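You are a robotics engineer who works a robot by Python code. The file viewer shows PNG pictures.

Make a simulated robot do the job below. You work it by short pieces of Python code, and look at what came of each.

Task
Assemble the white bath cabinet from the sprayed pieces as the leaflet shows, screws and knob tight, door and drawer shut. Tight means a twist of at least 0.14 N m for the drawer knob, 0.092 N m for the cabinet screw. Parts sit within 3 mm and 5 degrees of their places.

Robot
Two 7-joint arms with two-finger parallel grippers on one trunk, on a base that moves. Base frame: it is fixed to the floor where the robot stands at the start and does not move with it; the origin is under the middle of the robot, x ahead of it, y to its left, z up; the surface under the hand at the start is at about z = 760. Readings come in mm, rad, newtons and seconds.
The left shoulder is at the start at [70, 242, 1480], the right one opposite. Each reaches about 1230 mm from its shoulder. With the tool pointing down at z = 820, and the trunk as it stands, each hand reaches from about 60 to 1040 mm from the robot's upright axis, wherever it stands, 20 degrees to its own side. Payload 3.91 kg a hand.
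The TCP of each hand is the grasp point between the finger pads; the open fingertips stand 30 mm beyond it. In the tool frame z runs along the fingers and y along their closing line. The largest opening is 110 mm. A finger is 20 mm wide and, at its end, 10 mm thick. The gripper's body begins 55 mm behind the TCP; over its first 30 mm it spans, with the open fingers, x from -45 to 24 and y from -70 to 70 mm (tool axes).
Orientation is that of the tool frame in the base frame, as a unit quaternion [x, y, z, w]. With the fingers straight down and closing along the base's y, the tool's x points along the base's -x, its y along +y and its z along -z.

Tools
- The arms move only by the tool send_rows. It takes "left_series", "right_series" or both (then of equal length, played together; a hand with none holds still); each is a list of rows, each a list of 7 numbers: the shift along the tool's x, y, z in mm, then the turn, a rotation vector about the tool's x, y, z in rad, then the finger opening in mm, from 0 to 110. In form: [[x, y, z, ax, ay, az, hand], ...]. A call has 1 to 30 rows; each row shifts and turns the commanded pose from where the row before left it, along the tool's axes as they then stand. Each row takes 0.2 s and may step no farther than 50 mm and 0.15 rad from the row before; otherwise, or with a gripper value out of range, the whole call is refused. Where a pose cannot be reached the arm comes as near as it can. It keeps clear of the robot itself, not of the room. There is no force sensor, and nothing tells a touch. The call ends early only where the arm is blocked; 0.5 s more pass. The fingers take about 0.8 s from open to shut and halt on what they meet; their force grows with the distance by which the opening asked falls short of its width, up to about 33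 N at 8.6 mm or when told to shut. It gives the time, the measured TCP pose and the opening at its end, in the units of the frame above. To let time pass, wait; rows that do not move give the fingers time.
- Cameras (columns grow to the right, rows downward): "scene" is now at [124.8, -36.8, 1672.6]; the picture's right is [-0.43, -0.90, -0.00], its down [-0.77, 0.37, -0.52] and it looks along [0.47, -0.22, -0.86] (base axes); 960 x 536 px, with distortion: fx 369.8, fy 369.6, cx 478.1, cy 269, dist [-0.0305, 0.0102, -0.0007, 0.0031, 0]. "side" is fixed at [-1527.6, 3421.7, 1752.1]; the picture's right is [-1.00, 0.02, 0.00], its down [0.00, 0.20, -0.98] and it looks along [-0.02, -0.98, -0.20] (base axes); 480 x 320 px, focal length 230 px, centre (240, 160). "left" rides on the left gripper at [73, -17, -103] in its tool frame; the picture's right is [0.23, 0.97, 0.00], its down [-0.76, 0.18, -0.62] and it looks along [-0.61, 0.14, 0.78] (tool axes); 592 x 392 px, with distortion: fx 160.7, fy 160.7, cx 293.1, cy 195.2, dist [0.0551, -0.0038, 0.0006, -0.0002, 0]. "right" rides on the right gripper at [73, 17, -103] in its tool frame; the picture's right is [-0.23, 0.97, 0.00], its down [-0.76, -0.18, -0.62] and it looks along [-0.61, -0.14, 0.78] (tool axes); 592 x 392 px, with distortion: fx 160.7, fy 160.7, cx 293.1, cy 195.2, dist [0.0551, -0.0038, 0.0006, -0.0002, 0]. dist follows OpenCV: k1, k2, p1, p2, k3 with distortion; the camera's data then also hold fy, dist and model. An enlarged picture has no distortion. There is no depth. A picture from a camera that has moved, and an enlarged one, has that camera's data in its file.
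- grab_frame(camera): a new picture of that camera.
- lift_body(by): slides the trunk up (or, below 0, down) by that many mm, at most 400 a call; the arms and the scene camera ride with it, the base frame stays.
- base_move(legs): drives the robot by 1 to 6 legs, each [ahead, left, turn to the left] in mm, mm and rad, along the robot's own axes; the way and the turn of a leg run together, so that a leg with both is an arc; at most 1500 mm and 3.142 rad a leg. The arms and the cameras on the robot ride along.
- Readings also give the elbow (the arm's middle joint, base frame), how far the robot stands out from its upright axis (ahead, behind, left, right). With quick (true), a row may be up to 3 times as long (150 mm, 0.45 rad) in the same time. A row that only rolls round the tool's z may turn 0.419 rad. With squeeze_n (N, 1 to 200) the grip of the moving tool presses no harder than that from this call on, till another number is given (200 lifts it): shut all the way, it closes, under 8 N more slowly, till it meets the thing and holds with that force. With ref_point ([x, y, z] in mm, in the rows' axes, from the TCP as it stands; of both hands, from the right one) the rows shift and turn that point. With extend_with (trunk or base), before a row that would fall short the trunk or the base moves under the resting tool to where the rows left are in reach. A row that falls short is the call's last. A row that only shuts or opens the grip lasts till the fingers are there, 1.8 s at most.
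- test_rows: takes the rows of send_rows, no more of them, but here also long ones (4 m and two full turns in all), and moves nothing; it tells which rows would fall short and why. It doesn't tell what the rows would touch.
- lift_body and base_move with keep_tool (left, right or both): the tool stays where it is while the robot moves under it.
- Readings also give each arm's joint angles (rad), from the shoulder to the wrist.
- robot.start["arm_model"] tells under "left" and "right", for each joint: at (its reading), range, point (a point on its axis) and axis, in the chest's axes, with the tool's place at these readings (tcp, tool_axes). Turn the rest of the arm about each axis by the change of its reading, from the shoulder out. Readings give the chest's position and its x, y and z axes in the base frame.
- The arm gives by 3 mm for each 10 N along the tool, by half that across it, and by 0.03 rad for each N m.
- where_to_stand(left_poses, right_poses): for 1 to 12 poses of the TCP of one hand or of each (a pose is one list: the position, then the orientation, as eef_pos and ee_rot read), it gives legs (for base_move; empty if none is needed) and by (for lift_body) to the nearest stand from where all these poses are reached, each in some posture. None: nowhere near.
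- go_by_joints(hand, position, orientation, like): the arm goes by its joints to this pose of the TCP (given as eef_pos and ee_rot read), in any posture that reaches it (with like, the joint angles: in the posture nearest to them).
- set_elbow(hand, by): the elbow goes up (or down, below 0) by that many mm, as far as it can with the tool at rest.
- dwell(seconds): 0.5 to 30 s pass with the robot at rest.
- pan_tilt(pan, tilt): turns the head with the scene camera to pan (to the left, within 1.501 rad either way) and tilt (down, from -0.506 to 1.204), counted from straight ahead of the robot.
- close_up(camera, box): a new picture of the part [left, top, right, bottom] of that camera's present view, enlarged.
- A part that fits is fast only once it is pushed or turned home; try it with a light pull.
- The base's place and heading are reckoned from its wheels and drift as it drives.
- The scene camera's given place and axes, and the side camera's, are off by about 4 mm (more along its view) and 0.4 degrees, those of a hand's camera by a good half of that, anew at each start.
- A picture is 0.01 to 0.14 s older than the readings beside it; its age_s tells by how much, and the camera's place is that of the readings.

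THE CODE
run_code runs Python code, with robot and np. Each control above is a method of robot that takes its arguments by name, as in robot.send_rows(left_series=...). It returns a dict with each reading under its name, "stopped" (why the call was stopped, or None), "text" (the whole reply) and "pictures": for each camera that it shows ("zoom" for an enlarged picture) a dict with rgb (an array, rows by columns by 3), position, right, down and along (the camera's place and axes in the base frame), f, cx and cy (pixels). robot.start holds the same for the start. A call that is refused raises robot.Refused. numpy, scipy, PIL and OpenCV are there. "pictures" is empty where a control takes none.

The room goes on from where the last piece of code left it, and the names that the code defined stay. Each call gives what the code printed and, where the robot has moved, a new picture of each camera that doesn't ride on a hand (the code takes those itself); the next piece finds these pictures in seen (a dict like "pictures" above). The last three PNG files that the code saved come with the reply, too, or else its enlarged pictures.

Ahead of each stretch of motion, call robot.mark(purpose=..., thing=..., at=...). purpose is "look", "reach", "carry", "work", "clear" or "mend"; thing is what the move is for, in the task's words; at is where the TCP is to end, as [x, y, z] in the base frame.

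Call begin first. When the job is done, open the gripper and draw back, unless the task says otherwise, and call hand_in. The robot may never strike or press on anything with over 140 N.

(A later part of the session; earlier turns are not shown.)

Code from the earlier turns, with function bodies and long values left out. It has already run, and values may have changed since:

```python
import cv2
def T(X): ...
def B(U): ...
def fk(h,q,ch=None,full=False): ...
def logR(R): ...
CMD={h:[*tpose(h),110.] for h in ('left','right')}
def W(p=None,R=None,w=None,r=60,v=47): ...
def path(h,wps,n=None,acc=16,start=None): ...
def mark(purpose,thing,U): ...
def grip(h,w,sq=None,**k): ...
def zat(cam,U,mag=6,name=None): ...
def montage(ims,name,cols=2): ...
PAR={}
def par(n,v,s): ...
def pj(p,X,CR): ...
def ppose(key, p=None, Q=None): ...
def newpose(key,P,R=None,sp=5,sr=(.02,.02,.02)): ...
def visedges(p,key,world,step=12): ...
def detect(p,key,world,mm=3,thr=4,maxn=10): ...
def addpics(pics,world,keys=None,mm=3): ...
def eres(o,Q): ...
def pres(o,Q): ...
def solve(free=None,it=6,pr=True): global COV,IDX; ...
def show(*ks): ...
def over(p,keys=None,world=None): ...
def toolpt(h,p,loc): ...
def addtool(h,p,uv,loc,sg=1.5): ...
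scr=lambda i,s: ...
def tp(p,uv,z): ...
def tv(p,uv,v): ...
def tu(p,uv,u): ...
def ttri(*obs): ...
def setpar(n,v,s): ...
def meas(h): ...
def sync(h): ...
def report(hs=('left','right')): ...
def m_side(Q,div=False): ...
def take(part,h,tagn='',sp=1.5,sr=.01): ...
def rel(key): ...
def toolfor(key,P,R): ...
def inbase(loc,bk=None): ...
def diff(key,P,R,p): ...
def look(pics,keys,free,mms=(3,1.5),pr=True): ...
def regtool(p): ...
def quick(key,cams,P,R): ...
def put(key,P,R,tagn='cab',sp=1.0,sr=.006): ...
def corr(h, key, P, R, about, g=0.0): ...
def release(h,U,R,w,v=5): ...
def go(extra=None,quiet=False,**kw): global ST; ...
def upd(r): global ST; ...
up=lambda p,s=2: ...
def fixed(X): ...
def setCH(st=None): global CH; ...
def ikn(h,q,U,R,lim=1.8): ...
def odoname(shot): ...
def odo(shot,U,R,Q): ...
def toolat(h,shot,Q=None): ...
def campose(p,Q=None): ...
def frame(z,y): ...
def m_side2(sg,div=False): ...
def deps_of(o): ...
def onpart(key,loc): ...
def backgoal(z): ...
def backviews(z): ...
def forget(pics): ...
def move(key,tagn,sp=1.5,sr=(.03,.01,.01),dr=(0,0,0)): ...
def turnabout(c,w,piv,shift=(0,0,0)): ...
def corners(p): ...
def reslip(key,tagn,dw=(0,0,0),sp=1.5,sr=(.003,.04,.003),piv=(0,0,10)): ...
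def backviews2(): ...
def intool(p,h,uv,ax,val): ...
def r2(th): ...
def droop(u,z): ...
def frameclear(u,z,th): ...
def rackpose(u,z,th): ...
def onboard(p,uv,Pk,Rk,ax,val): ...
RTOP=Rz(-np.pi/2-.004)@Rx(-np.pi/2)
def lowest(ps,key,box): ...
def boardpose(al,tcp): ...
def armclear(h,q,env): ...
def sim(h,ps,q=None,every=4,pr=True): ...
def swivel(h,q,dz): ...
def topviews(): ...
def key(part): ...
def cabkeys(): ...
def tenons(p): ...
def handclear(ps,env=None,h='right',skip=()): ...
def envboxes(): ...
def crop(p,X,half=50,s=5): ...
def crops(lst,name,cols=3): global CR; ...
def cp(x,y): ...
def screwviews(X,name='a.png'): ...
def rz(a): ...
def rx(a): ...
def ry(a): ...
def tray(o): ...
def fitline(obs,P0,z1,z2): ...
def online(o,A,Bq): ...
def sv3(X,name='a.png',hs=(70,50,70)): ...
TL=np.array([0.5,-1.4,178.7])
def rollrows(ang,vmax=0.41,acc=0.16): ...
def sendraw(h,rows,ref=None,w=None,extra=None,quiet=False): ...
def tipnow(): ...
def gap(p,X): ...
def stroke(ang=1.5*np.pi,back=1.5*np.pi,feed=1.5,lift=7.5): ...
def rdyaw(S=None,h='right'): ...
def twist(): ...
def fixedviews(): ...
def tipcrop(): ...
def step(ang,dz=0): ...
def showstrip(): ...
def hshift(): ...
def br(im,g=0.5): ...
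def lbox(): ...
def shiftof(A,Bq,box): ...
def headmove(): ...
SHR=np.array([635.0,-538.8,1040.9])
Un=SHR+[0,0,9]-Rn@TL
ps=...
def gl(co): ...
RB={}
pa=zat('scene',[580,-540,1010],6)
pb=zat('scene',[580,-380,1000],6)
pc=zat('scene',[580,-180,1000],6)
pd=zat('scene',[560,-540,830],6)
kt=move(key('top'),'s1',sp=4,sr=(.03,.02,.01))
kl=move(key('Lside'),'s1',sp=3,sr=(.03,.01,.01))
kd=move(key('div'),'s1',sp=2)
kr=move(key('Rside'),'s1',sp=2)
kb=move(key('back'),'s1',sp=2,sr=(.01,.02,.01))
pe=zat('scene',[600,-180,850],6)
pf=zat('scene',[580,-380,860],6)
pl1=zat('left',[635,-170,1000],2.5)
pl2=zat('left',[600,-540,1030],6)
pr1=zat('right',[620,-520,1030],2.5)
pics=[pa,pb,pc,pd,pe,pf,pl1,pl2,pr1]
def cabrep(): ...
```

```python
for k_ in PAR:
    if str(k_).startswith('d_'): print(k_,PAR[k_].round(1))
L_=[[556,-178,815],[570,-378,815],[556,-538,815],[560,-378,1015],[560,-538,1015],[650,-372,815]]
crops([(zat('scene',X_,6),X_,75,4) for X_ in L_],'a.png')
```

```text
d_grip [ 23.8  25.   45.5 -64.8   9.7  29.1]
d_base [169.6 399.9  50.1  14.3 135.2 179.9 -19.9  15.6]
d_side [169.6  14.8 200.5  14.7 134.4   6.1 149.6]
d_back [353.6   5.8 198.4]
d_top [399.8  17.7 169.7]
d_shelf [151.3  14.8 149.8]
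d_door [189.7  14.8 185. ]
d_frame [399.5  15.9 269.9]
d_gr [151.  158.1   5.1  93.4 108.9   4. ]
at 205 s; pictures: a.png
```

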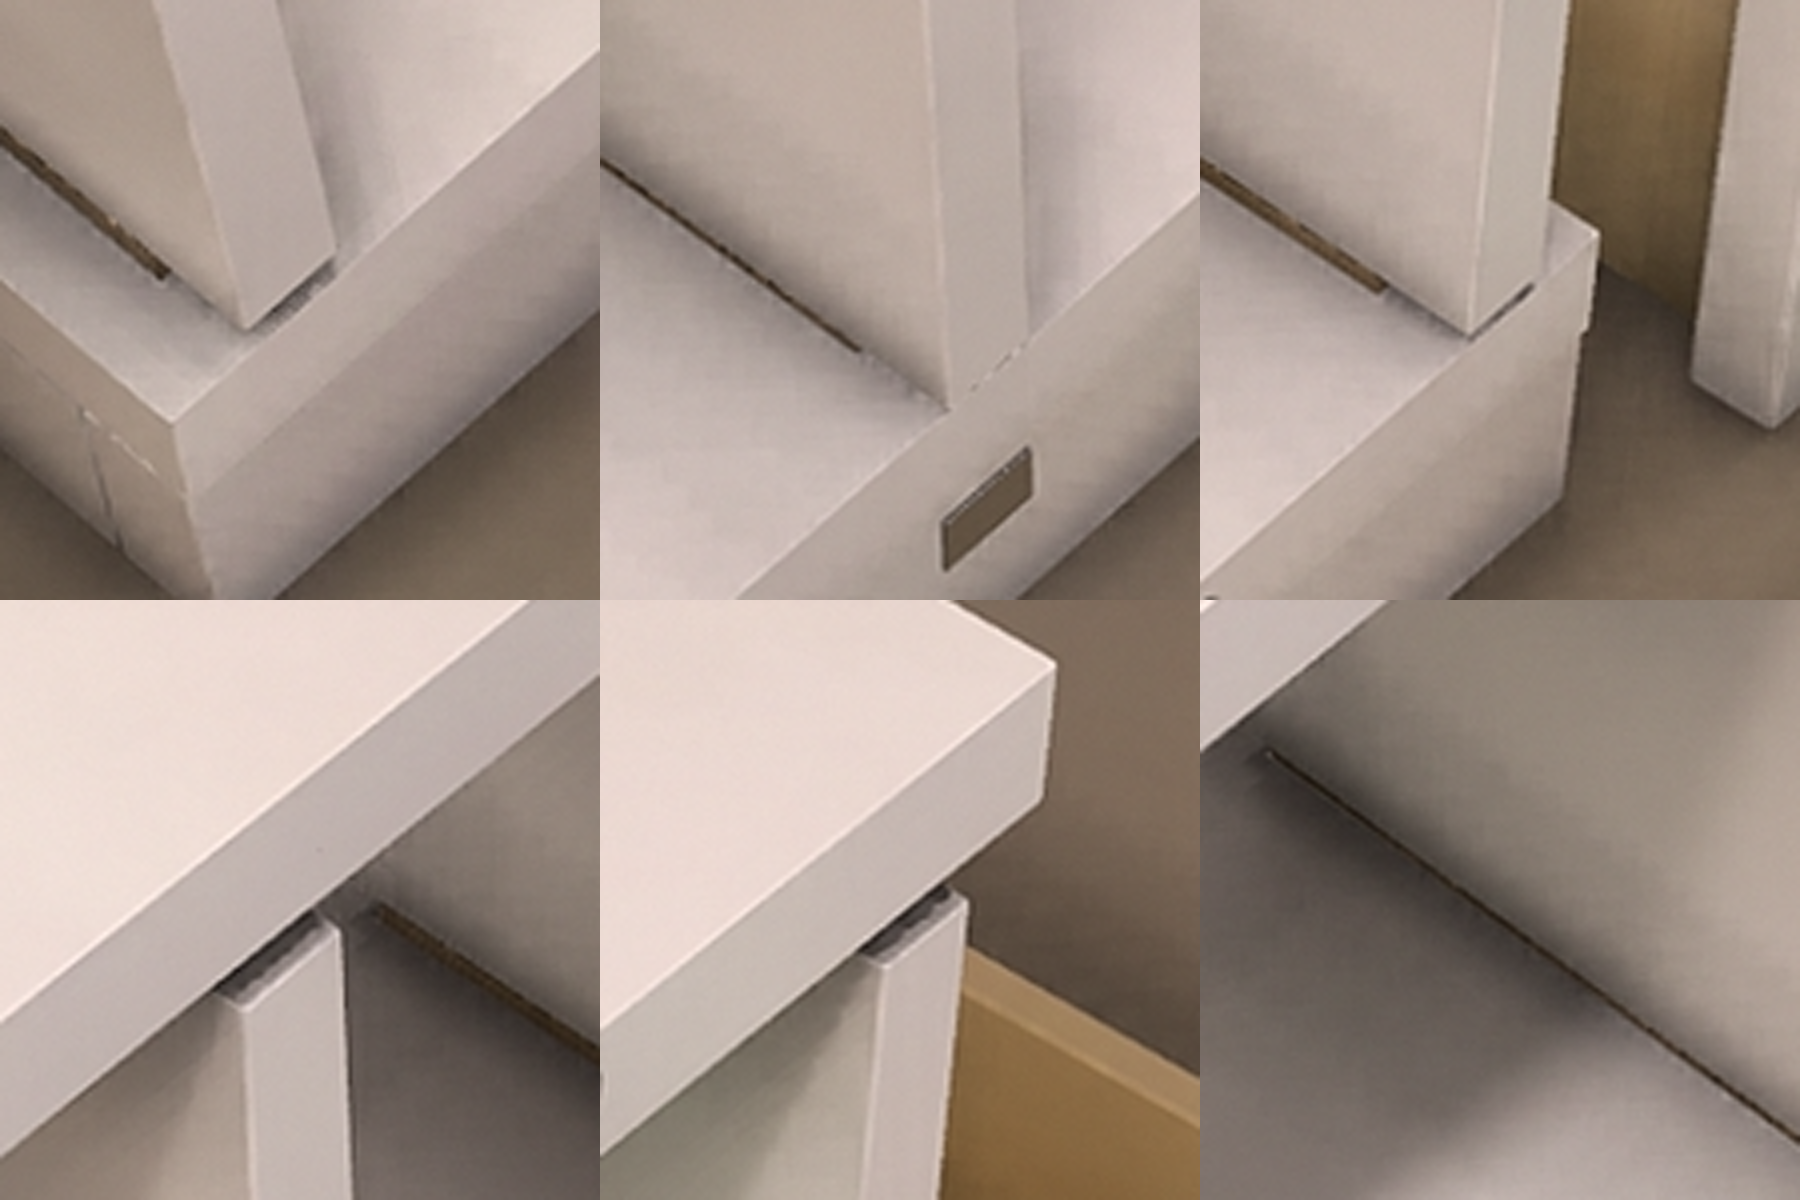

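```python
Pb,Rb_=ppose('base@0')
forget(pics)
newpose(kd,inbase([0,-20,0])[0],Rb_,sp=[0.5,0.5,0.2],sr=(.03,.001,.003)) if False else None
PAR.pop(kd);RB[kd]=Rb_;par(kd,[*inbase([0,-20,0.1])[0],0,0,0],np.array([0.5,0.5,0.2,.03,.001,.003]))
Pt_,Rt_=ppose(kt)
PAR.pop(kl);RB[kl]=Rt_@RTOP.T;par(kl,[*(Pt_+RB[kl]@[0,180,-209.5]),0,0,0],np.array([1,1,1,.01,.005,.005]))
pg=zat('scene',[556,-378,915],6);ph=zat('scene',[556,-178,915],6);pi_=zat('scene',[556,-538,915],6)
pics=[pa,pb,pc,pd,pe,pf,pg,ph,pi_,pl1,pl2,pr1]
look(pics,[kt,kl,kd,kr,'base@0'],[kt,kl,kd,kr],mms=(2,1.2,0.8));cabrep()
def tenoff():
    Pt_,Rt_=ppose(key('top'));Rn_=Rt_@RTOP.T
    for part,v_ in (('Lside',180),('div',-20),('Rside',-180)):
        print(part,'tenon ends vs slot',[((onpart(key(part),[u_,0,200.5])-Pt_)@Rn_-[u_,v_,-8.9]).round(1) for u_ in (15,134)])
tenoff()
def ov3(p,X,h,s):
    im=over(p);c=pj(p,np.array(X,float),campose(p))[0];x0=int(np.clip(c[0]-h,0,p['rgb'].shape[1]-2*h));y0=int(np.clip(c[1]-h,0,p['rgb'].shape[0]-2*h));return cv2.resize(im[y0:y0+2*h,x0:x0+2*h],None,fx=s,fy=s,interpolation=cv2.INTER_CUBIC)
montage([ov3(ph,[556,-178,990],100,3),ov3(pg,[556,-378,990],100,3),ov3(pi_,[556,-538,990],100,3),ov3(ph,[556,-178,830],100,3),ov3(pg,[556,-378,830],100,3),ov3(pi_,[556,-538,830],100,3)],'a.png',3)
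```

```text
n 1596 median 0.22 >3: 0.0
Lside [ 0.3 -0.2  4.3] mrad [-11.1  -0.9  -0. ]
div [0.3 0.  0.1] mrad [-15.3  -0.2  -2.9]
Rside [ 0.3 -0.9  1.9] mrad [-13.7  -1.5   1.9]
back [ 0.  -0.   0.1] mrad [-0.  0. -0.]
top [-0.2  1.9  6. ] mrad [-9.8  0.7  4.7]
Lside tenon ends vs slot [array([ 1.1,  0.2, -0.1]), array([ 1.1, -0.4,  0.1])]
div tenon ends vs slot [array([ 0.3,  1.2, -6.2]), array([ 0.3,  0.3, -6.1])]
Rside tenon ends vs slot [array([-0.7,  0.1, -6. ]), array([-0.7, -0.2, -5.7])]
at 205 s; pictures: a.png
```

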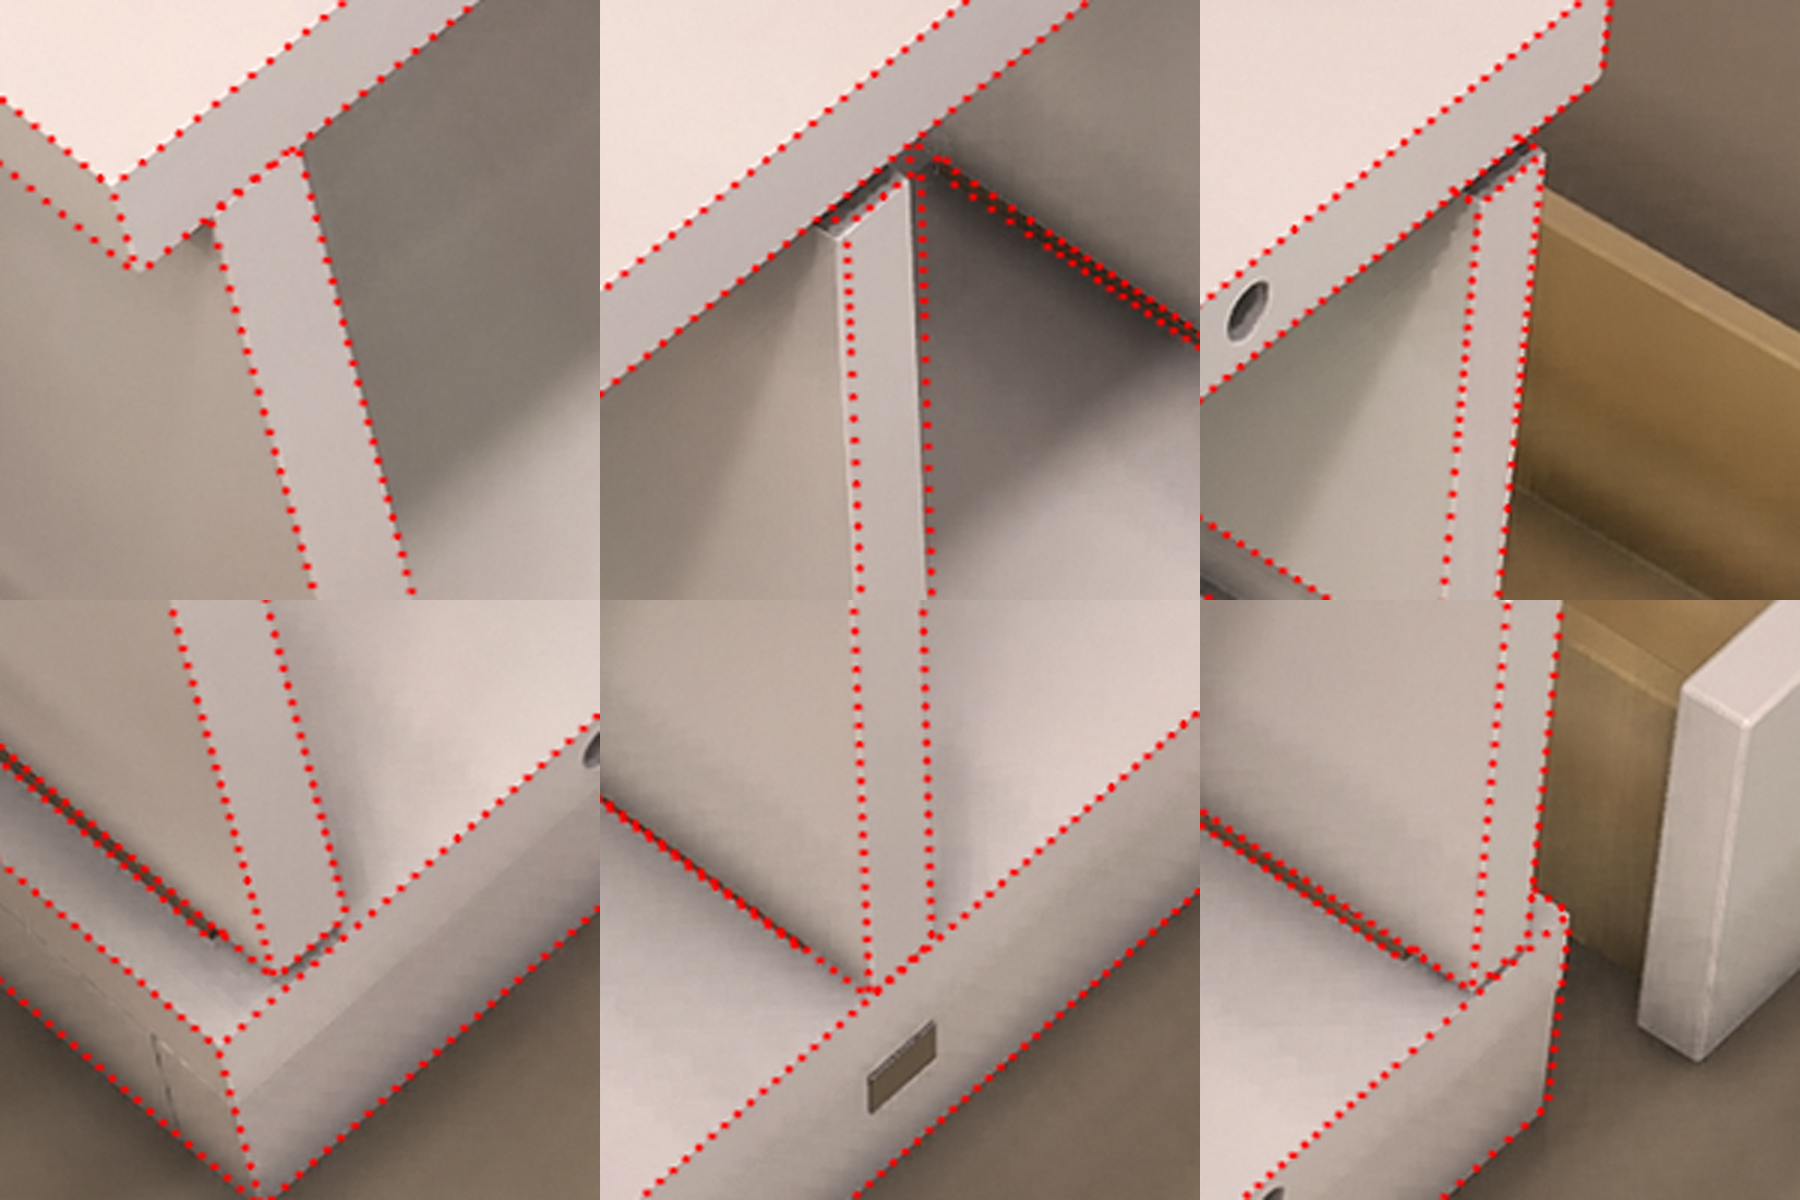

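```python
forget(pics);PAR[kd][3]=-0.023
look(pics,[kt,kl,kd,kr,'base@0'],[kt,kl,kd,kr],mms=(1.2,0.8));cabrep();tenoff()
def Rfront(p,yaw=0): return rz(yaw)@frame([np.cos(p),0,-np.sin(p)],[0,-1,0])
for pit in (0.45,0.7):
    Rg=Rfront(pit);Ug=np.array([552.,-373.5,985]);Ua=Ug-45*Rg[:,2]
    pm=path('left',[W([500,-90,1110],Rfront(0.4,-1.1),50,r=120),W(Ua+[-25,40,20],Rfront(pit,-0.15),40,r=50),W(Ua,Rg,36,v=25),W(Ug,Rg,36,v=20)])
    print(pit,len(pm));sim('left',pm,every=4);print(handclear(pm,h='left',skip=('div',)))
```

```text
n 1655 median 0.2 >3: 0.0
Lside [ 0.3 -0.1  4.3] mrad [-11.1  -1.   -0.1]
div [ 0.1 -0.1  0.1] mrad [-28.6  -0.1  -3.2]
Rside [ 0.3 -0.9  1.9] mrad [-13.7  -1.5   1.9]
back [ 0.  -0.   0.1] mrad [-0.  0. -0.]
top [-0.2  1.9  6. ] mrad [-9.8  0.7  4.7]
Lside tenon ends vs slot [array([ 1.1,  0.2, -0.1]), array([ 1.1, -0.4,  0.1])]
div tenon ends vs slot [array([ 0.2,  3.8, -6.2]), array([ 0.1,  2.9, -6.1])]
Rside tenon ends vs slot [array([-0.7,  0.1, -6. ]), array([-0.7, -0.2, -5.7])]
0.45 21
3 [ 568.  -66. 1107.] [ 0.77  0.81 -1.35  2.17  0.18 -0.39 -2.36] elb [ 552.  616. 1196.] wr [ 530.  117. 1169.] (64, 'fore-frame@rack2') 
7 [ 501. -132. 1095.] [ 0.5   0.48 -1.21  2.22 -0.2  -1.08 -2.22] elb [ 467.  492. 1050.] wr [ 391.   14. 1176.] (-28, 'fore-frame@rack2') 
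11 [ 492. -239. 1058.] [ 0.42  0.12 -1.19  1.94 -0.56 -1.41 -2.07] elb [382. 324. 990.] wr [ 333. -150. 1144.] (-20, 'upper-frame@rack2') 
15 [ 492. -340. 1021.] [ 0.42 -0.18 -1.16  1.53 -0.8  -1.61 -1.87] elb [ 318.  174. 1005.] wr [ 314. -315. 1111.] (102, 'upper-frame@rack2') 
19 [ 545. -373.  988.] [ 0.47 -0.27 -1.09  1.29 -0.82 -1.59 -1.75] elb [ 324.  127. 1030.] wr [ 365. -370. 1078.] (129, 'upper-frame@rack2') 
20 [ 552. -374.  985.] [ 0.48 -0.26 -1.09  1.28 -0.81 -1.58 -1.74] elb [ 326.  126. 1031.] wr [ 372. -370. 1075.] (128, 'upper-frame@rack2') 
left min clearance (-45, 'fore-frame@rack2') max err 0.001 limit margin 0.14
(20, 'top@s1', 17)
0.7 21
3 [ 567.  -66. 1107.] [ 0.76  0.8  -1.34  2.17  0.18 -0.4  -2.36] elb [ 551.  616. 1194.] wr [ 528.  116. 1170.] (64, 'fore-frame@rack2') 
7 [ 502. -132. 1096.] [ 0.53  0.48 -1.21  2.23 -0.15 -1.11 -2.21] elb [ 477.  488. 1057.] wr [ 394.   11. 1185.] (-22, 'fore-frame@rack2') 
11 [ 495. -239. 1064.] [ 0.48  0.12 -1.19  1.96 -0.36 -1.51 -2.08] elb [ 409.  313. 1005.] wr [ 351. -154. 1175.] (-47, 'upper-frame@rack2') 
15 [ 498. -339. 1031.] [ 0.48 -0.18 -1.13  1.57 -0.5  -1.72 -1.9 ] elb [ 349.  164. 1021.] wr [ 345. -317. 1160.] (89, 'upper-frame@rack2') 
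19 [ 546. -373.  990.] [ 0.52 -0.26 -1.07  1.33 -0.53 -1.67 -1.78] elb [ 349.  123. 1043.] wr [ 392. -370. 1119.] (119, 'upper-frame@rack2') 
20 [ 552. -374.  985.] [ 0.53 -0.25 -1.07  1.32 -0.52 -1.65 -1.78] elb [ 350.  123. 1043.] wr [ 398. -370. 1115.] (116, 'fore-top@s1') 
left min clearance (-56, 'fore-frame@rack2') max err 0.001 limit margin 0.15
(18, 'top@s1', 17)
at 205 s; pictures: none, as the robot has not moved
```

```python
res_=[]
for pit in (0.5,0.7):
  Rg=Rfront(pit);Ug=np.array([554.,-372.5,980]);Ua=Ug-48*Rg[:,2]
  for P1 in ([560,-90,1100],[510,-130,1100]):
    for p1_,y1_ in ((0.9,-1.75),(1.15,-1.6),(1.15,-1.2)):
        pm=path('left',[W(P1,Rfront(p1_,y1_),50,r=120),W(Ua+[-25,60,30],Rfront(pit+0.15,-0.3),40,r=60),W(Ua,Rg,36,v=30),W(Ug,Rg,36,v=20)])
        q,c,e,m=sim('left',pm,pr=False);print(pit,P1,p1_,y1_,len(pm),c,round(e,3),round(m,2),q.round(2),T(fk('left',q,full=True)[2])[3].round(),handclear(pm,h='left',skip=('div',)))
```

```text
0.5 [560, -90, 1100] 0.9 -1.75 24 90 0.0 0.18 [ 1.18 -0.22 -1.95  1.28  0.32 -1.75 -1.03] [ 543.   64. 1268.] (2, 'top@s1', 11)
0.5 [560, -90, 1100] 1.15 -1.6 25 90 0.0 0.14 [ 1.25 -0.26 -2.05  1.28  0.44 -1.72 -0.95] [ 546.   46. 1302.] (3, 'top@s1', 12)
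0.5 [560, -90, 1100] 1.15 -1.2 24 89 0.0 0.18 [ 1.18 -0.22 -1.96  1.28  0.33 -1.75 -1.03] [ 543.   63. 1269.] (5, 'top@s1', 12)
0.5 [510, -130, 1100] 0.9 -1.75 24 90 0.0 0.17 [ 1.18 -0.23 -1.96  1.28  0.33 -1.75 -1.03] [ 543.   63. 1269.] (20, 'top@s1', 13)
0.5 [510, -130, 1100] 1.15 -1.6 25 90 0.0 0.15 [ 1.23 -0.25 -2.02  1.28  0.41 -1.73 -0.97] [ 545.   51. 1293.] (20, 'top@s1', 13)
0.5 [510, -130, 1100] 1.15 -1.2 24 89 0.0 0.18 [ 1.18 -0.22 -1.96  1.28  0.32 -1.75 -1.03] [ 543.   64. 1268.] (21, 'top@s1', 13)
0.7 [560, -90, 1100] 0.9 -1.75 24 90 0.0 0.2 [ 1.22 -0.2  -1.92  1.31  0.51 -1.65 -1.04] [ 558.   72. 1285.] (3, 'top@s1', 11)
0.7 [560, -90, 1100] 1.15 -1.6 25 90 0.0 0.14 [ 1.35 -0.26 -2.09  1.31  0.71 -1.56 -0.91] [ 559.   41. 1349.] (5, 'top@s1', 12)
0.7 [560, -90, 1100] 1.15 -1.2 24 89 0.0 0.2 [ 1.21 -0.2  -1.91  1.31  0.5  -1.65 -1.05] [ 558.   73. 1283.] (6, 'top@s1', 12)
0.7 [510, -130, 1100] 0.9 -1.75 24 90 0.0 0.21 [ 1.19 -0.19 -1.88  1.31  0.47 -1.67 -1.07] [ 556.   78. 1272.] (19, 'top@s1', 12)
0.7 [510, -130, 1100] 1.15 -1.6 25 90 0.0 0.16 [ 1.32 -0.24 -2.05  1.31  0.66 -1.59 -0.94] [ 560.   48. 1334.] (19, 'top@s1', 13)
0.7 [510, -130, 1100] 1.15 -1.2 23 89 0.0 0.22 [ 1.17 -0.18 -1.86  1.31  0.44 -1.67 -1.09] [ 555.   81. 1265.] (19, 'top@s1', 18)
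at 205 s; pictures: none, as the robot has not moved
```

```python
pit=0.6;Rg=Rfront(pit);Dv=onpart(kd,[0,0,168]);print(Dv)
Ug=np.array([554.,Dv[1],980]);Ua=Ug-48*Rg[:,2]
pm=path('left',[W([495,-110,1115],Rfront(0.95,-1.65),50,r=110),W(Ua+[-45,60,30],Rfront(pit+0.15,-0.3),40,r=55),W(Ua,Rg,36,v=30)])
print(sim('left',pm,pr=False)[1:],handclear(pm,h='left'))
U,R=sync('right');Ee=onpart(kt,[200,0,67]);print('end face',Ee)
Us=np.array([622,Ee[1]-31,1053.5])
prr=path('right',[W([625,Us[1]-3,U[2]+2],R,0,r=15,v=25),W(Us,R,0,v=30)])
print(sim('right',prr,every=4)[1:],handclear(prr));print([(b[0]+b[1]@TL).round() for b in prr])
```

```text
[ 555.95 -373.    980.39]
(90, np.float64(0.00016131920265097518), np.float64(0.18608614862836909)) (15, 'div@s1', 22)
end face [ 622.11 -556.06 1029.78]
3 [ 624. -589. 1196.] [ 1.35  1.01 -1.41  1.47  1.46 -1.53 -2.21] elb [ 116. -595. 1418.] wr [ 616. -587. 1393.] (45, 'upper-win') 
7 [ 622. -588. 1082.] [ 1.24  0.97 -1.45  1.42  1.42 -1.39 -2.23] elb [ 123. -586. 1377.] wr [ 614. -585. 1279.] (54, 'upper-win') 
9 [ 622. -587. 1054.] [ 1.21  0.96 -1.46  1.4   1.4  -1.35 -2.23] elb [ 126. -583. 1366.] wr [ 613. -584. 1250.] (57, 'upper-win') 
right min clearance (44, 'upper-win') max err 0.0 limit margin 0.43
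(44, np.float64(0.00012951100645662743), np.float64(0.42704528163747413)) (17, 'top@s1', 8)
[array([ 635., -546., 1051.]), array([ 631., -566., 1052.]), array([ 626., -587., 1046.]), array([ 625., -588., 1018.]), array([ 625., -588.,  989.]), array([ 624., -587.,  961.]), array([ 624., -587.,  932.]), array([ 624., -586.,  904.]), array([ 623., -586.,  882.]), array([ 623., -586.,  875.])]
at 205 s; pictures: none, as the robot has not moved
```

```python
mark('mend','divider',Ug)
go(left=pm,right=prr)
pa=zat('scene',[600,-556,1030],6);pl1=zat('left',[556,-373,990],2.5);pr1=zat('right',[622,-560,1030],4)
montage([pa['rgb'][:393,150:742],pl1['rgb'],pr1['rgb']],'a.png',3)
```

```text
t 210.7 rows 23
left at [ 513.  -372.6 1006.6] err [-1.4  0.4 -0.5] mrad [-4.  1. -4.] read-cam [ 8.1  6.4 -0. ] w 36.8 q [ 1.14 -0.18 -1.84  1.4   0.31 -1.81 -1.07] elb [ 548.   83. 1255.]
right at [ 623.2 -587.9 1052.2] err [ 1.2 -0.9 -1.3] mrad [-1. -0. -0.] read-cam [12.9  7.2 -0.5] w 28.9 q [ 1.2   0.93 -1.44  1.39  1.38 -1.36 -2.22] elb [ 136. -578. 1360.]
at 211 s; pictures: scene, side, a.png
```

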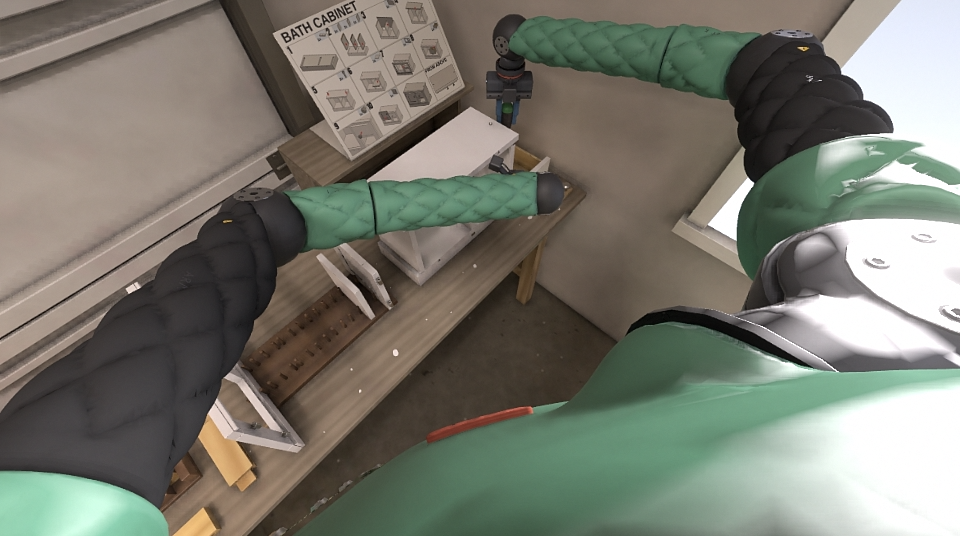

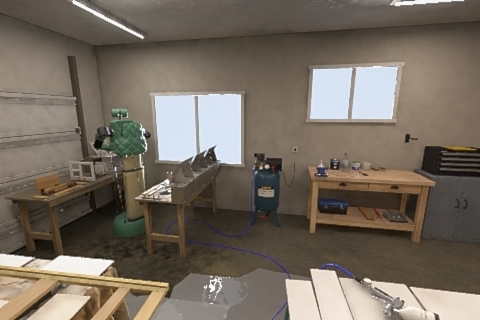

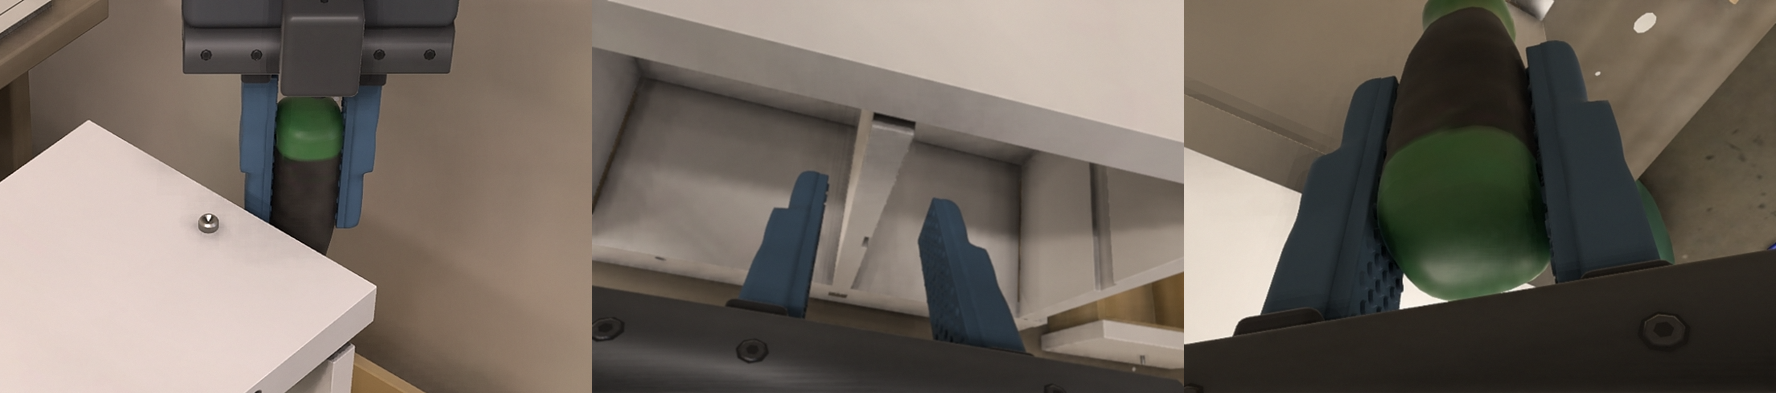

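```python
pl2=zat('left',[556,-373,1000],5);pl3=zat('left',[556,-500,990],4);pl4=zat('left',[556,-220,990],3)
look([pa,pl1,pl2,pl3,pl4],[kt,kl,kd,kr,'base@0'],[kt,kl,kd,kr],mms=(1.2,0.8));cabrep();tenoff()
Dv=onpart(kd,[5,0,160]);print(Dv)
montage([over(pl2),over(pl3),over(pl4)],'a.png',3)
```

```text
n 1556 median 0.21 >3: 0.0
Lside [ 0.1 -0.   4.6] mrad [-10.7  -1.   -0.3]
div [ 0.  -0.1  0.2] mrad [-29.3  -0.2  -2.4]
Rside [ 0.  -0.5  2.3] mrad [-13.9  -1.4   1.7]
back [ 0.  -0.   0.1] mrad [-0.  0. -0.]
top [-0.2  1.9  6. ] mrad [-9.9  0.9  4.8]
Lside tenon ends vs slot [array([1. , 0.3, 0.3]), array([ 1. , -0.3,  0.5])]
div tenon ends vs slot [array([ 0.1,  4. , -6.2]), array([ 0.1,  3.1, -6.1])]
Rside tenon ends vs slot [array([-0.9,  0.5, -5.7]), array([-0.9,  0.1, -5.4])]
[ 560.89 -373.14  972.47]
at 211 s; pictures: a.png
```

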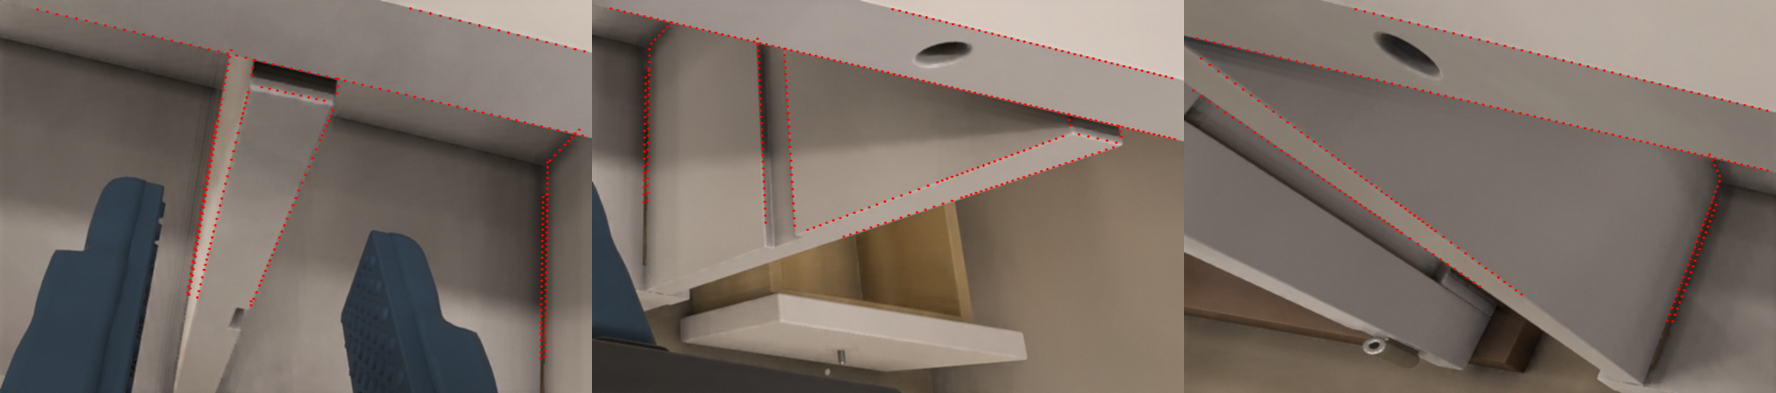

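```python
sync('left');U,R=sync('right')
Ug=np.array([554.,-373.1,980]);Rg2=rx(-0.018)@Rg
go(left=path('left',[W(Ug,Rg2,26,v=20)]),right=path('right',[W(U+[0,8.5,1],R,0,v=4)]))
grip('left',0,sq=15)
def chk(tagn,names=('top','Lside','div','Rside'),sp=1.5,show=True):
    ks=[move(key(n_),tagn,sp=sp,sr=(.015,.003,.004)) for n_ in names]
    P_=[zat('scene',[600,-540,1010],6),zat('scene',[640,-250,1030],6),zat('left',[556,-373,1000],4),zat('left',[556,-520,990],4),zat('left',[556,-200,1000],3),zat('scene',[556,-200,830],6)]
    return ks,P_
ks,P_=chk('s2');look(P_,ks+['base@0'],ks,mms=(1.5,0.8));cabrep();tenoff()
montage([over(p)[:393,:592] if p['cam']!='scene' else over(p)[70:463,184:776] for p in P_],'a.png',3)
```

```text
t 212.5 rows 4
left at [ 553.9 -372.4  979.2] err [-0.1  0.7 -0.8] mrad [ 2. -4. -0.] read-cam [ 8.6  6.4 -0.7] w 26.0 q [ 1.13 -0.16 -1.85  1.32  0.29 -1.72 -1.08] elb [ 552.   95. 1250.]
right at [ 622.6 -578.1 1053. ] err [-0.6  1.3 -0.2] mrad [ 2. -1. -1.] read-cam [12.2  7.8  0.2] w 28.9 q [ 1.2   0.93 -1.44  1.4   1.37 -1.36 -2.21] elb [ 136. -578. 1360.]
t 213.5 rows 1
left at [ 554.6 -375.5  980.2] err [ 0.6 -2.4  0.2] mrad [-1. -3. -3.] read-cam [ 9.6  6.1 -0.5] w 15.1 q [ 1.13 -0.16 -1.85  1.32  0.29 -1.72 -1.08] elb [ 549.   94. 1250.]
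n 316 median 0.26 >3: 0.0
Lside [0.1 0.4 3.3] mrad [-15.    0.4  -1.2]
div [ 0.3 -0.3  0.5] mrad [-26.4   0.4  -2.4]
Rside [-0.3 -0.6  1.6] mrad [-13.3  -0.9   1. ]
back [ 0.  -0.   0.1] mrad [-0.  0. -0.]
top [-1.   2.6  4. ] mrad [-10.5   1.3   7.4]
Lside tenon ends vs slot [array([2.4, 0.8, 1.1]), array([ 2.4, -0.2,  1.2])]
div tenon ends vs slot [array([ 1.2,  2.4, -3.8]), array([ 1.2,  1.2, -3.7])]
Rside tenon ends vs slot [array([-0.9, -0.5, -4.4]), array([-0.9, -1.2, -4.1])]
at 214 s; pictures: scene, side, a.png
```

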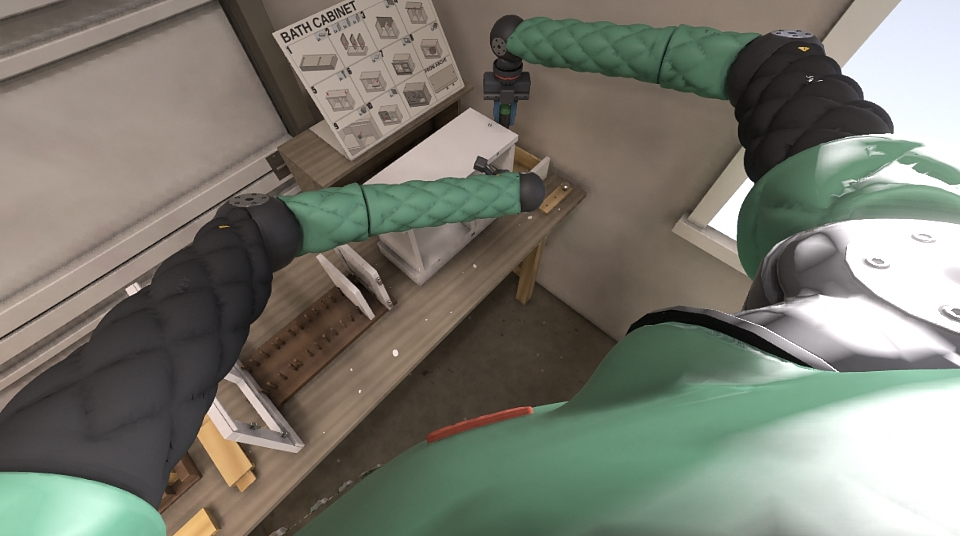

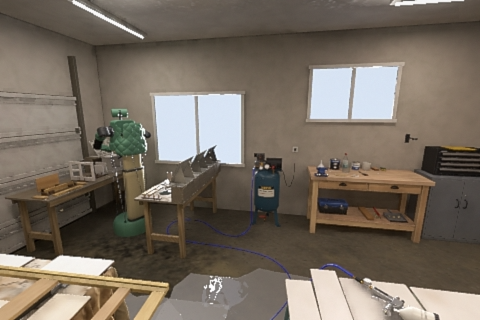

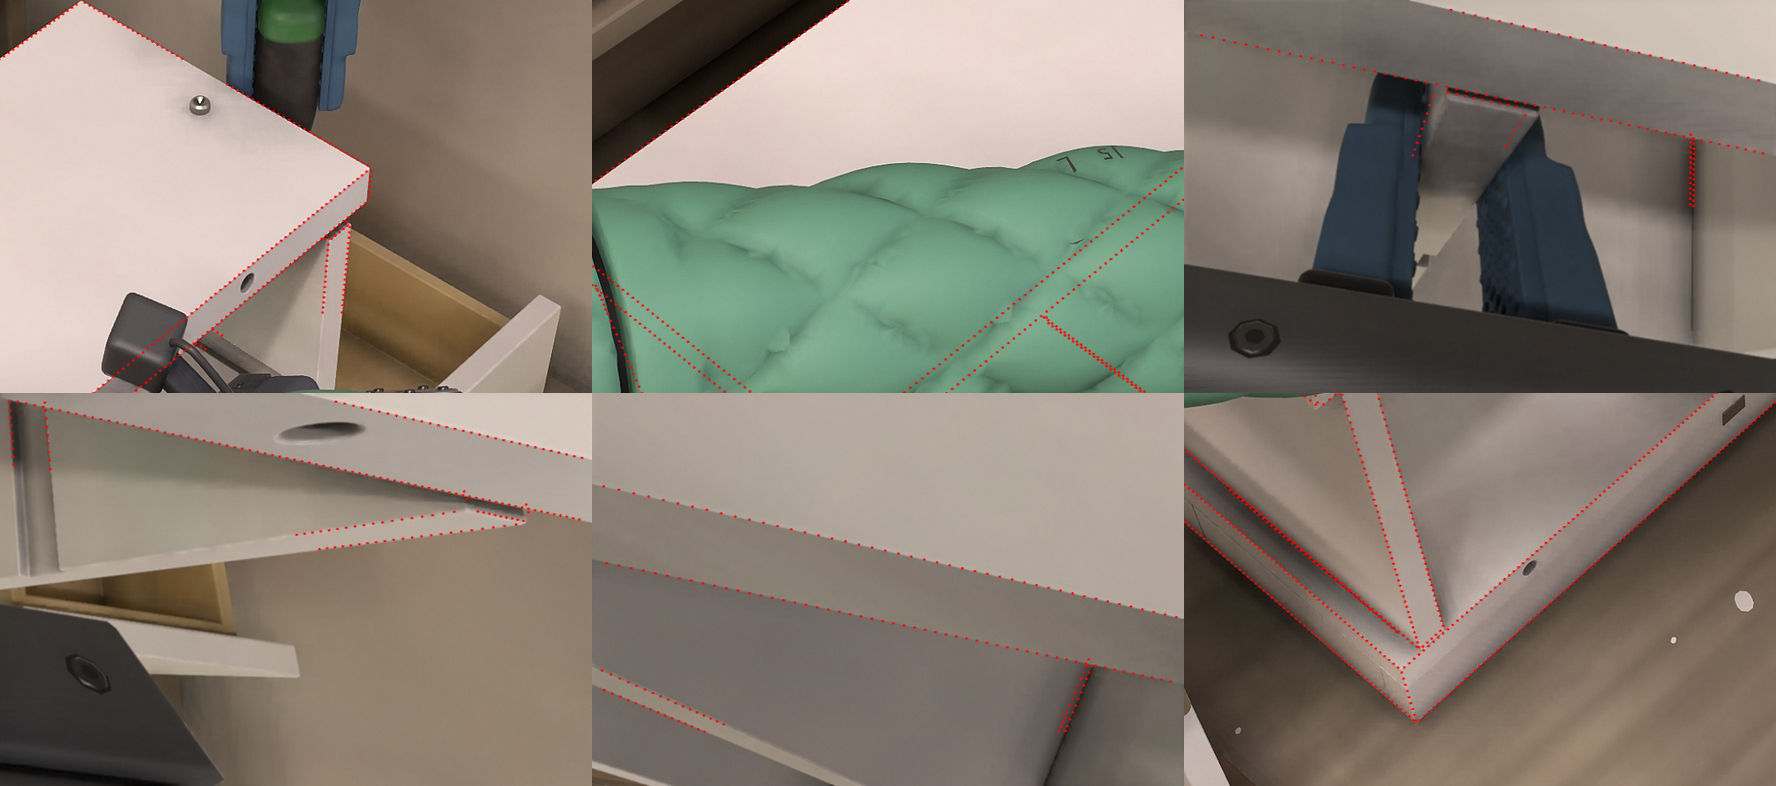

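```python
forget(P_);kd=key('div');PAR[kd][3]+=0.012
P2=[p for i,p in enumerate(P_) if i!=1]
look(P2,ks+['base@0'],ks,mms=(1.5,1.0,0.7));cabrep();tenoff()
L_=[('scene',[556,-178,815]),('scene',[556,-538,815]),('scene',[635,-537,1038]),('scene',[560,-538,1015]),('left',[556,-375,1012]),('left',[556,-538,1012])]
crops([(zat(c_,X_,6),X_,75 if c_=='scene' else 150,4 if c_=='scene' else 2) for c_,X_ in L_],'a.png')
```

```text
n 297 median 0.24 >3: 0.0
Lside [0.1 0.4 3.3] mrad [-15.5   0.3  -0.4]
div [ 0.4 -0.5  0.4] mrad [-16.2   0.1  -2.2]
Rside [-0.4 -0.5  1.9] mrad [-13.3  -1.    0.8]
back [ 0.  -0.   0.1] mrad [-0.  0. -0.]
top [-0.9  3.2  3.9] mrad [-11.9   0.9   6.6]
Lside tenon ends vs slot [array([2.2, 0.2, 1.4]), array([ 2.2, -0.6,  1.4])]
div tenon ends vs slot [array([ 1.3, -0.5, -3.9]), array([ 1.3, -1.5, -3.8])]
Rside tenon ends vs slot [array([-0.9, -1. , -4.3]), array([-0.9, -1.7, -4. ])]
at 214 s; pictures: a.png
```

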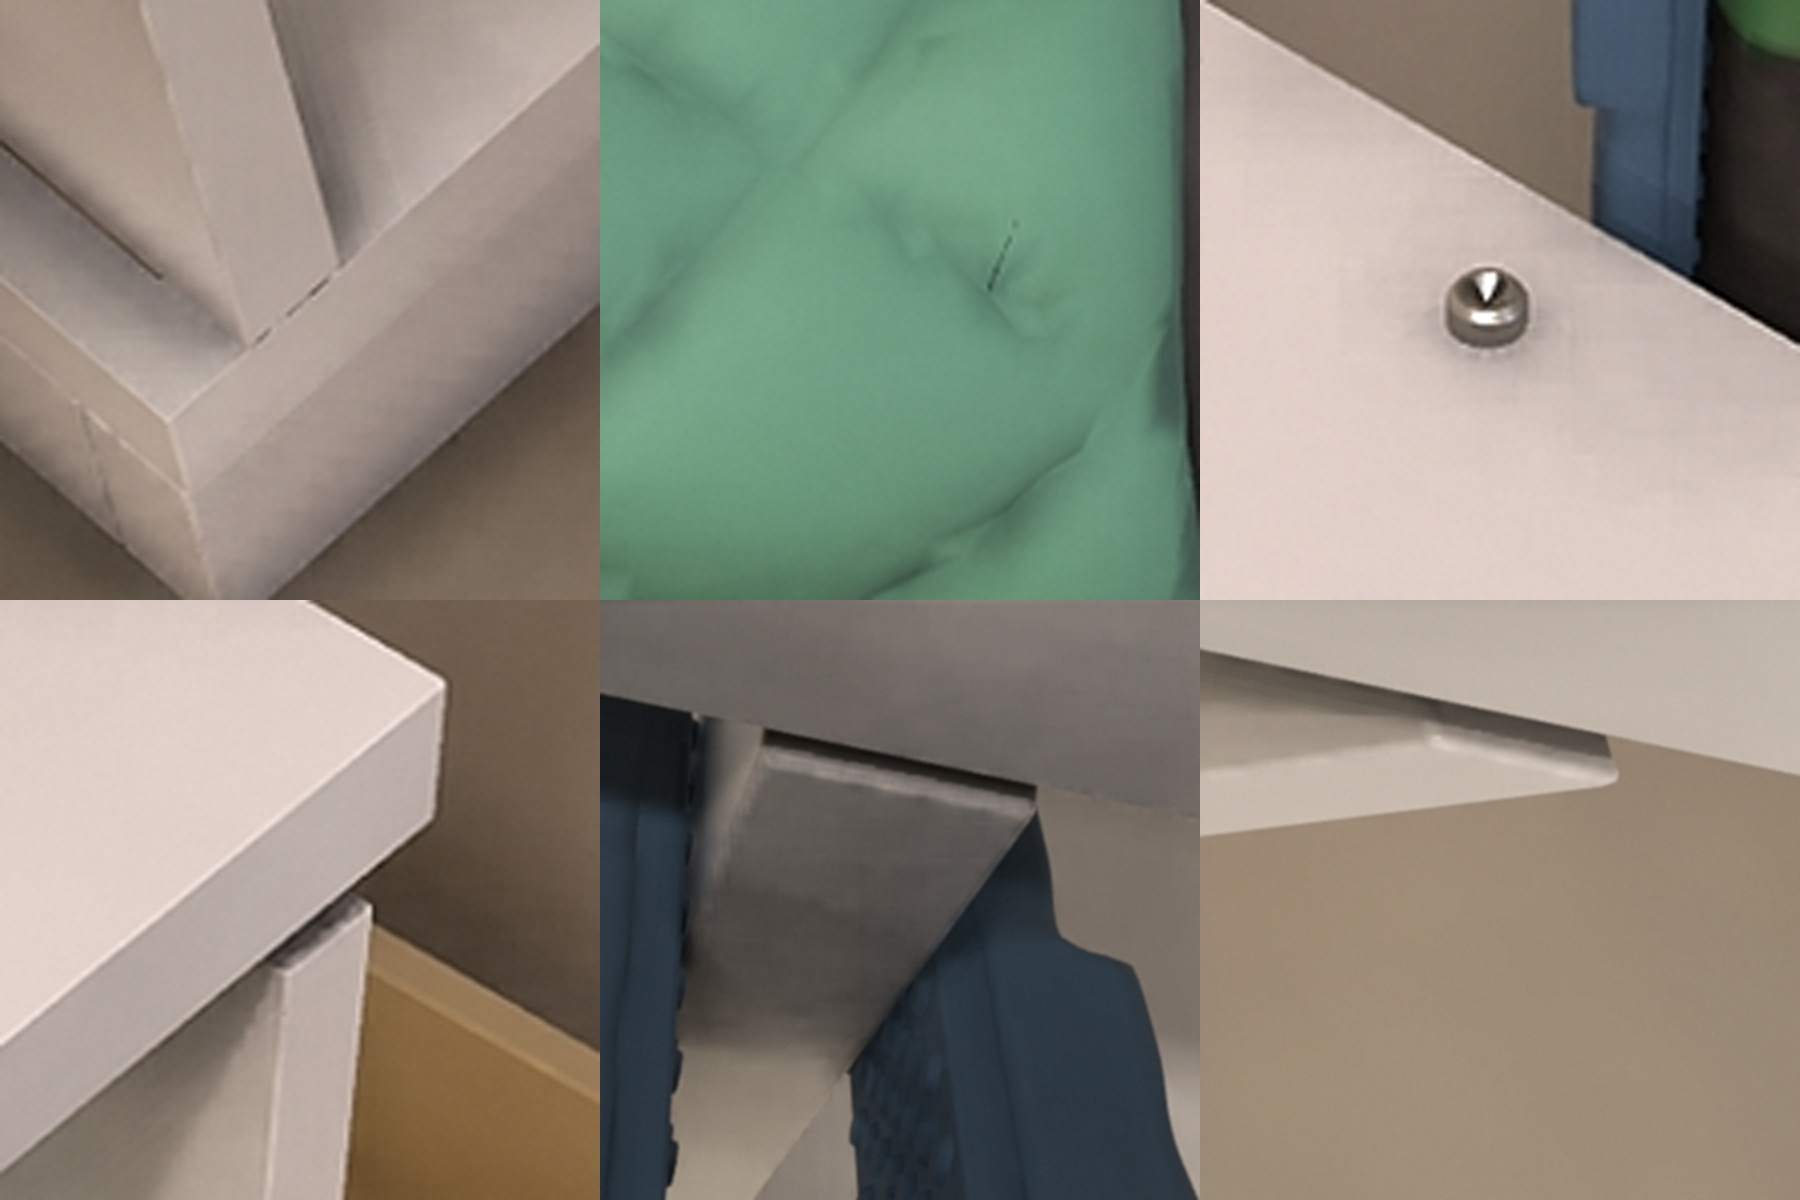

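```python
U,R=CMD['right'][:2];Ul,Rl=CMD['left'][:2]
go(right=path('right',[W(U+[0,-7,0],R,0,v=5)],n=3),left=[(Ul+[0,-1,0],Rl,22.),(Ul+[0,-3,0],Rl,30.),(Ul+[0,-4,0],Rl,30.)],extra={'squeeze_n':200})
L_=[('scene',[556,-178,815]),('left',[556,-538,815]),('scene',[635,-537,1038]),('scene',[560,-538,1015]),('left',[556,-375,1012]),('left',[556,-538,1012])]
crops([(zat(c_,X_,6),X_,75 if c_=='scene' else 150,4 if c_=='scene' else 2) for c_,X_ in L_],'a.png')
```

```text
t 214.6 rows 3
right at [ 623.8 -585.1 1053.8] err [0.6 1.3 0.5] mrad [0. 0. 1.] read-cam [12.1  6.8  0.1] w 28.9 q [ 1.2   0.93 -1.44  1.39  1.37 -1.36 -2.22] elb [ 136. -578. 1360.]
left at [ 553.2 -377.4  979.3] err [-0.8 -0.3 -0.7] mrad [-0. -2. -2.] read-cam [9.5 6.7 0.6] w 29.9 q [ 1.13 -0.16 -1.85  1.31  0.29 -1.72 -1.08] elb [ 551.   90. 1249.]
at 215 s; pictures: scene, side, a.png
```

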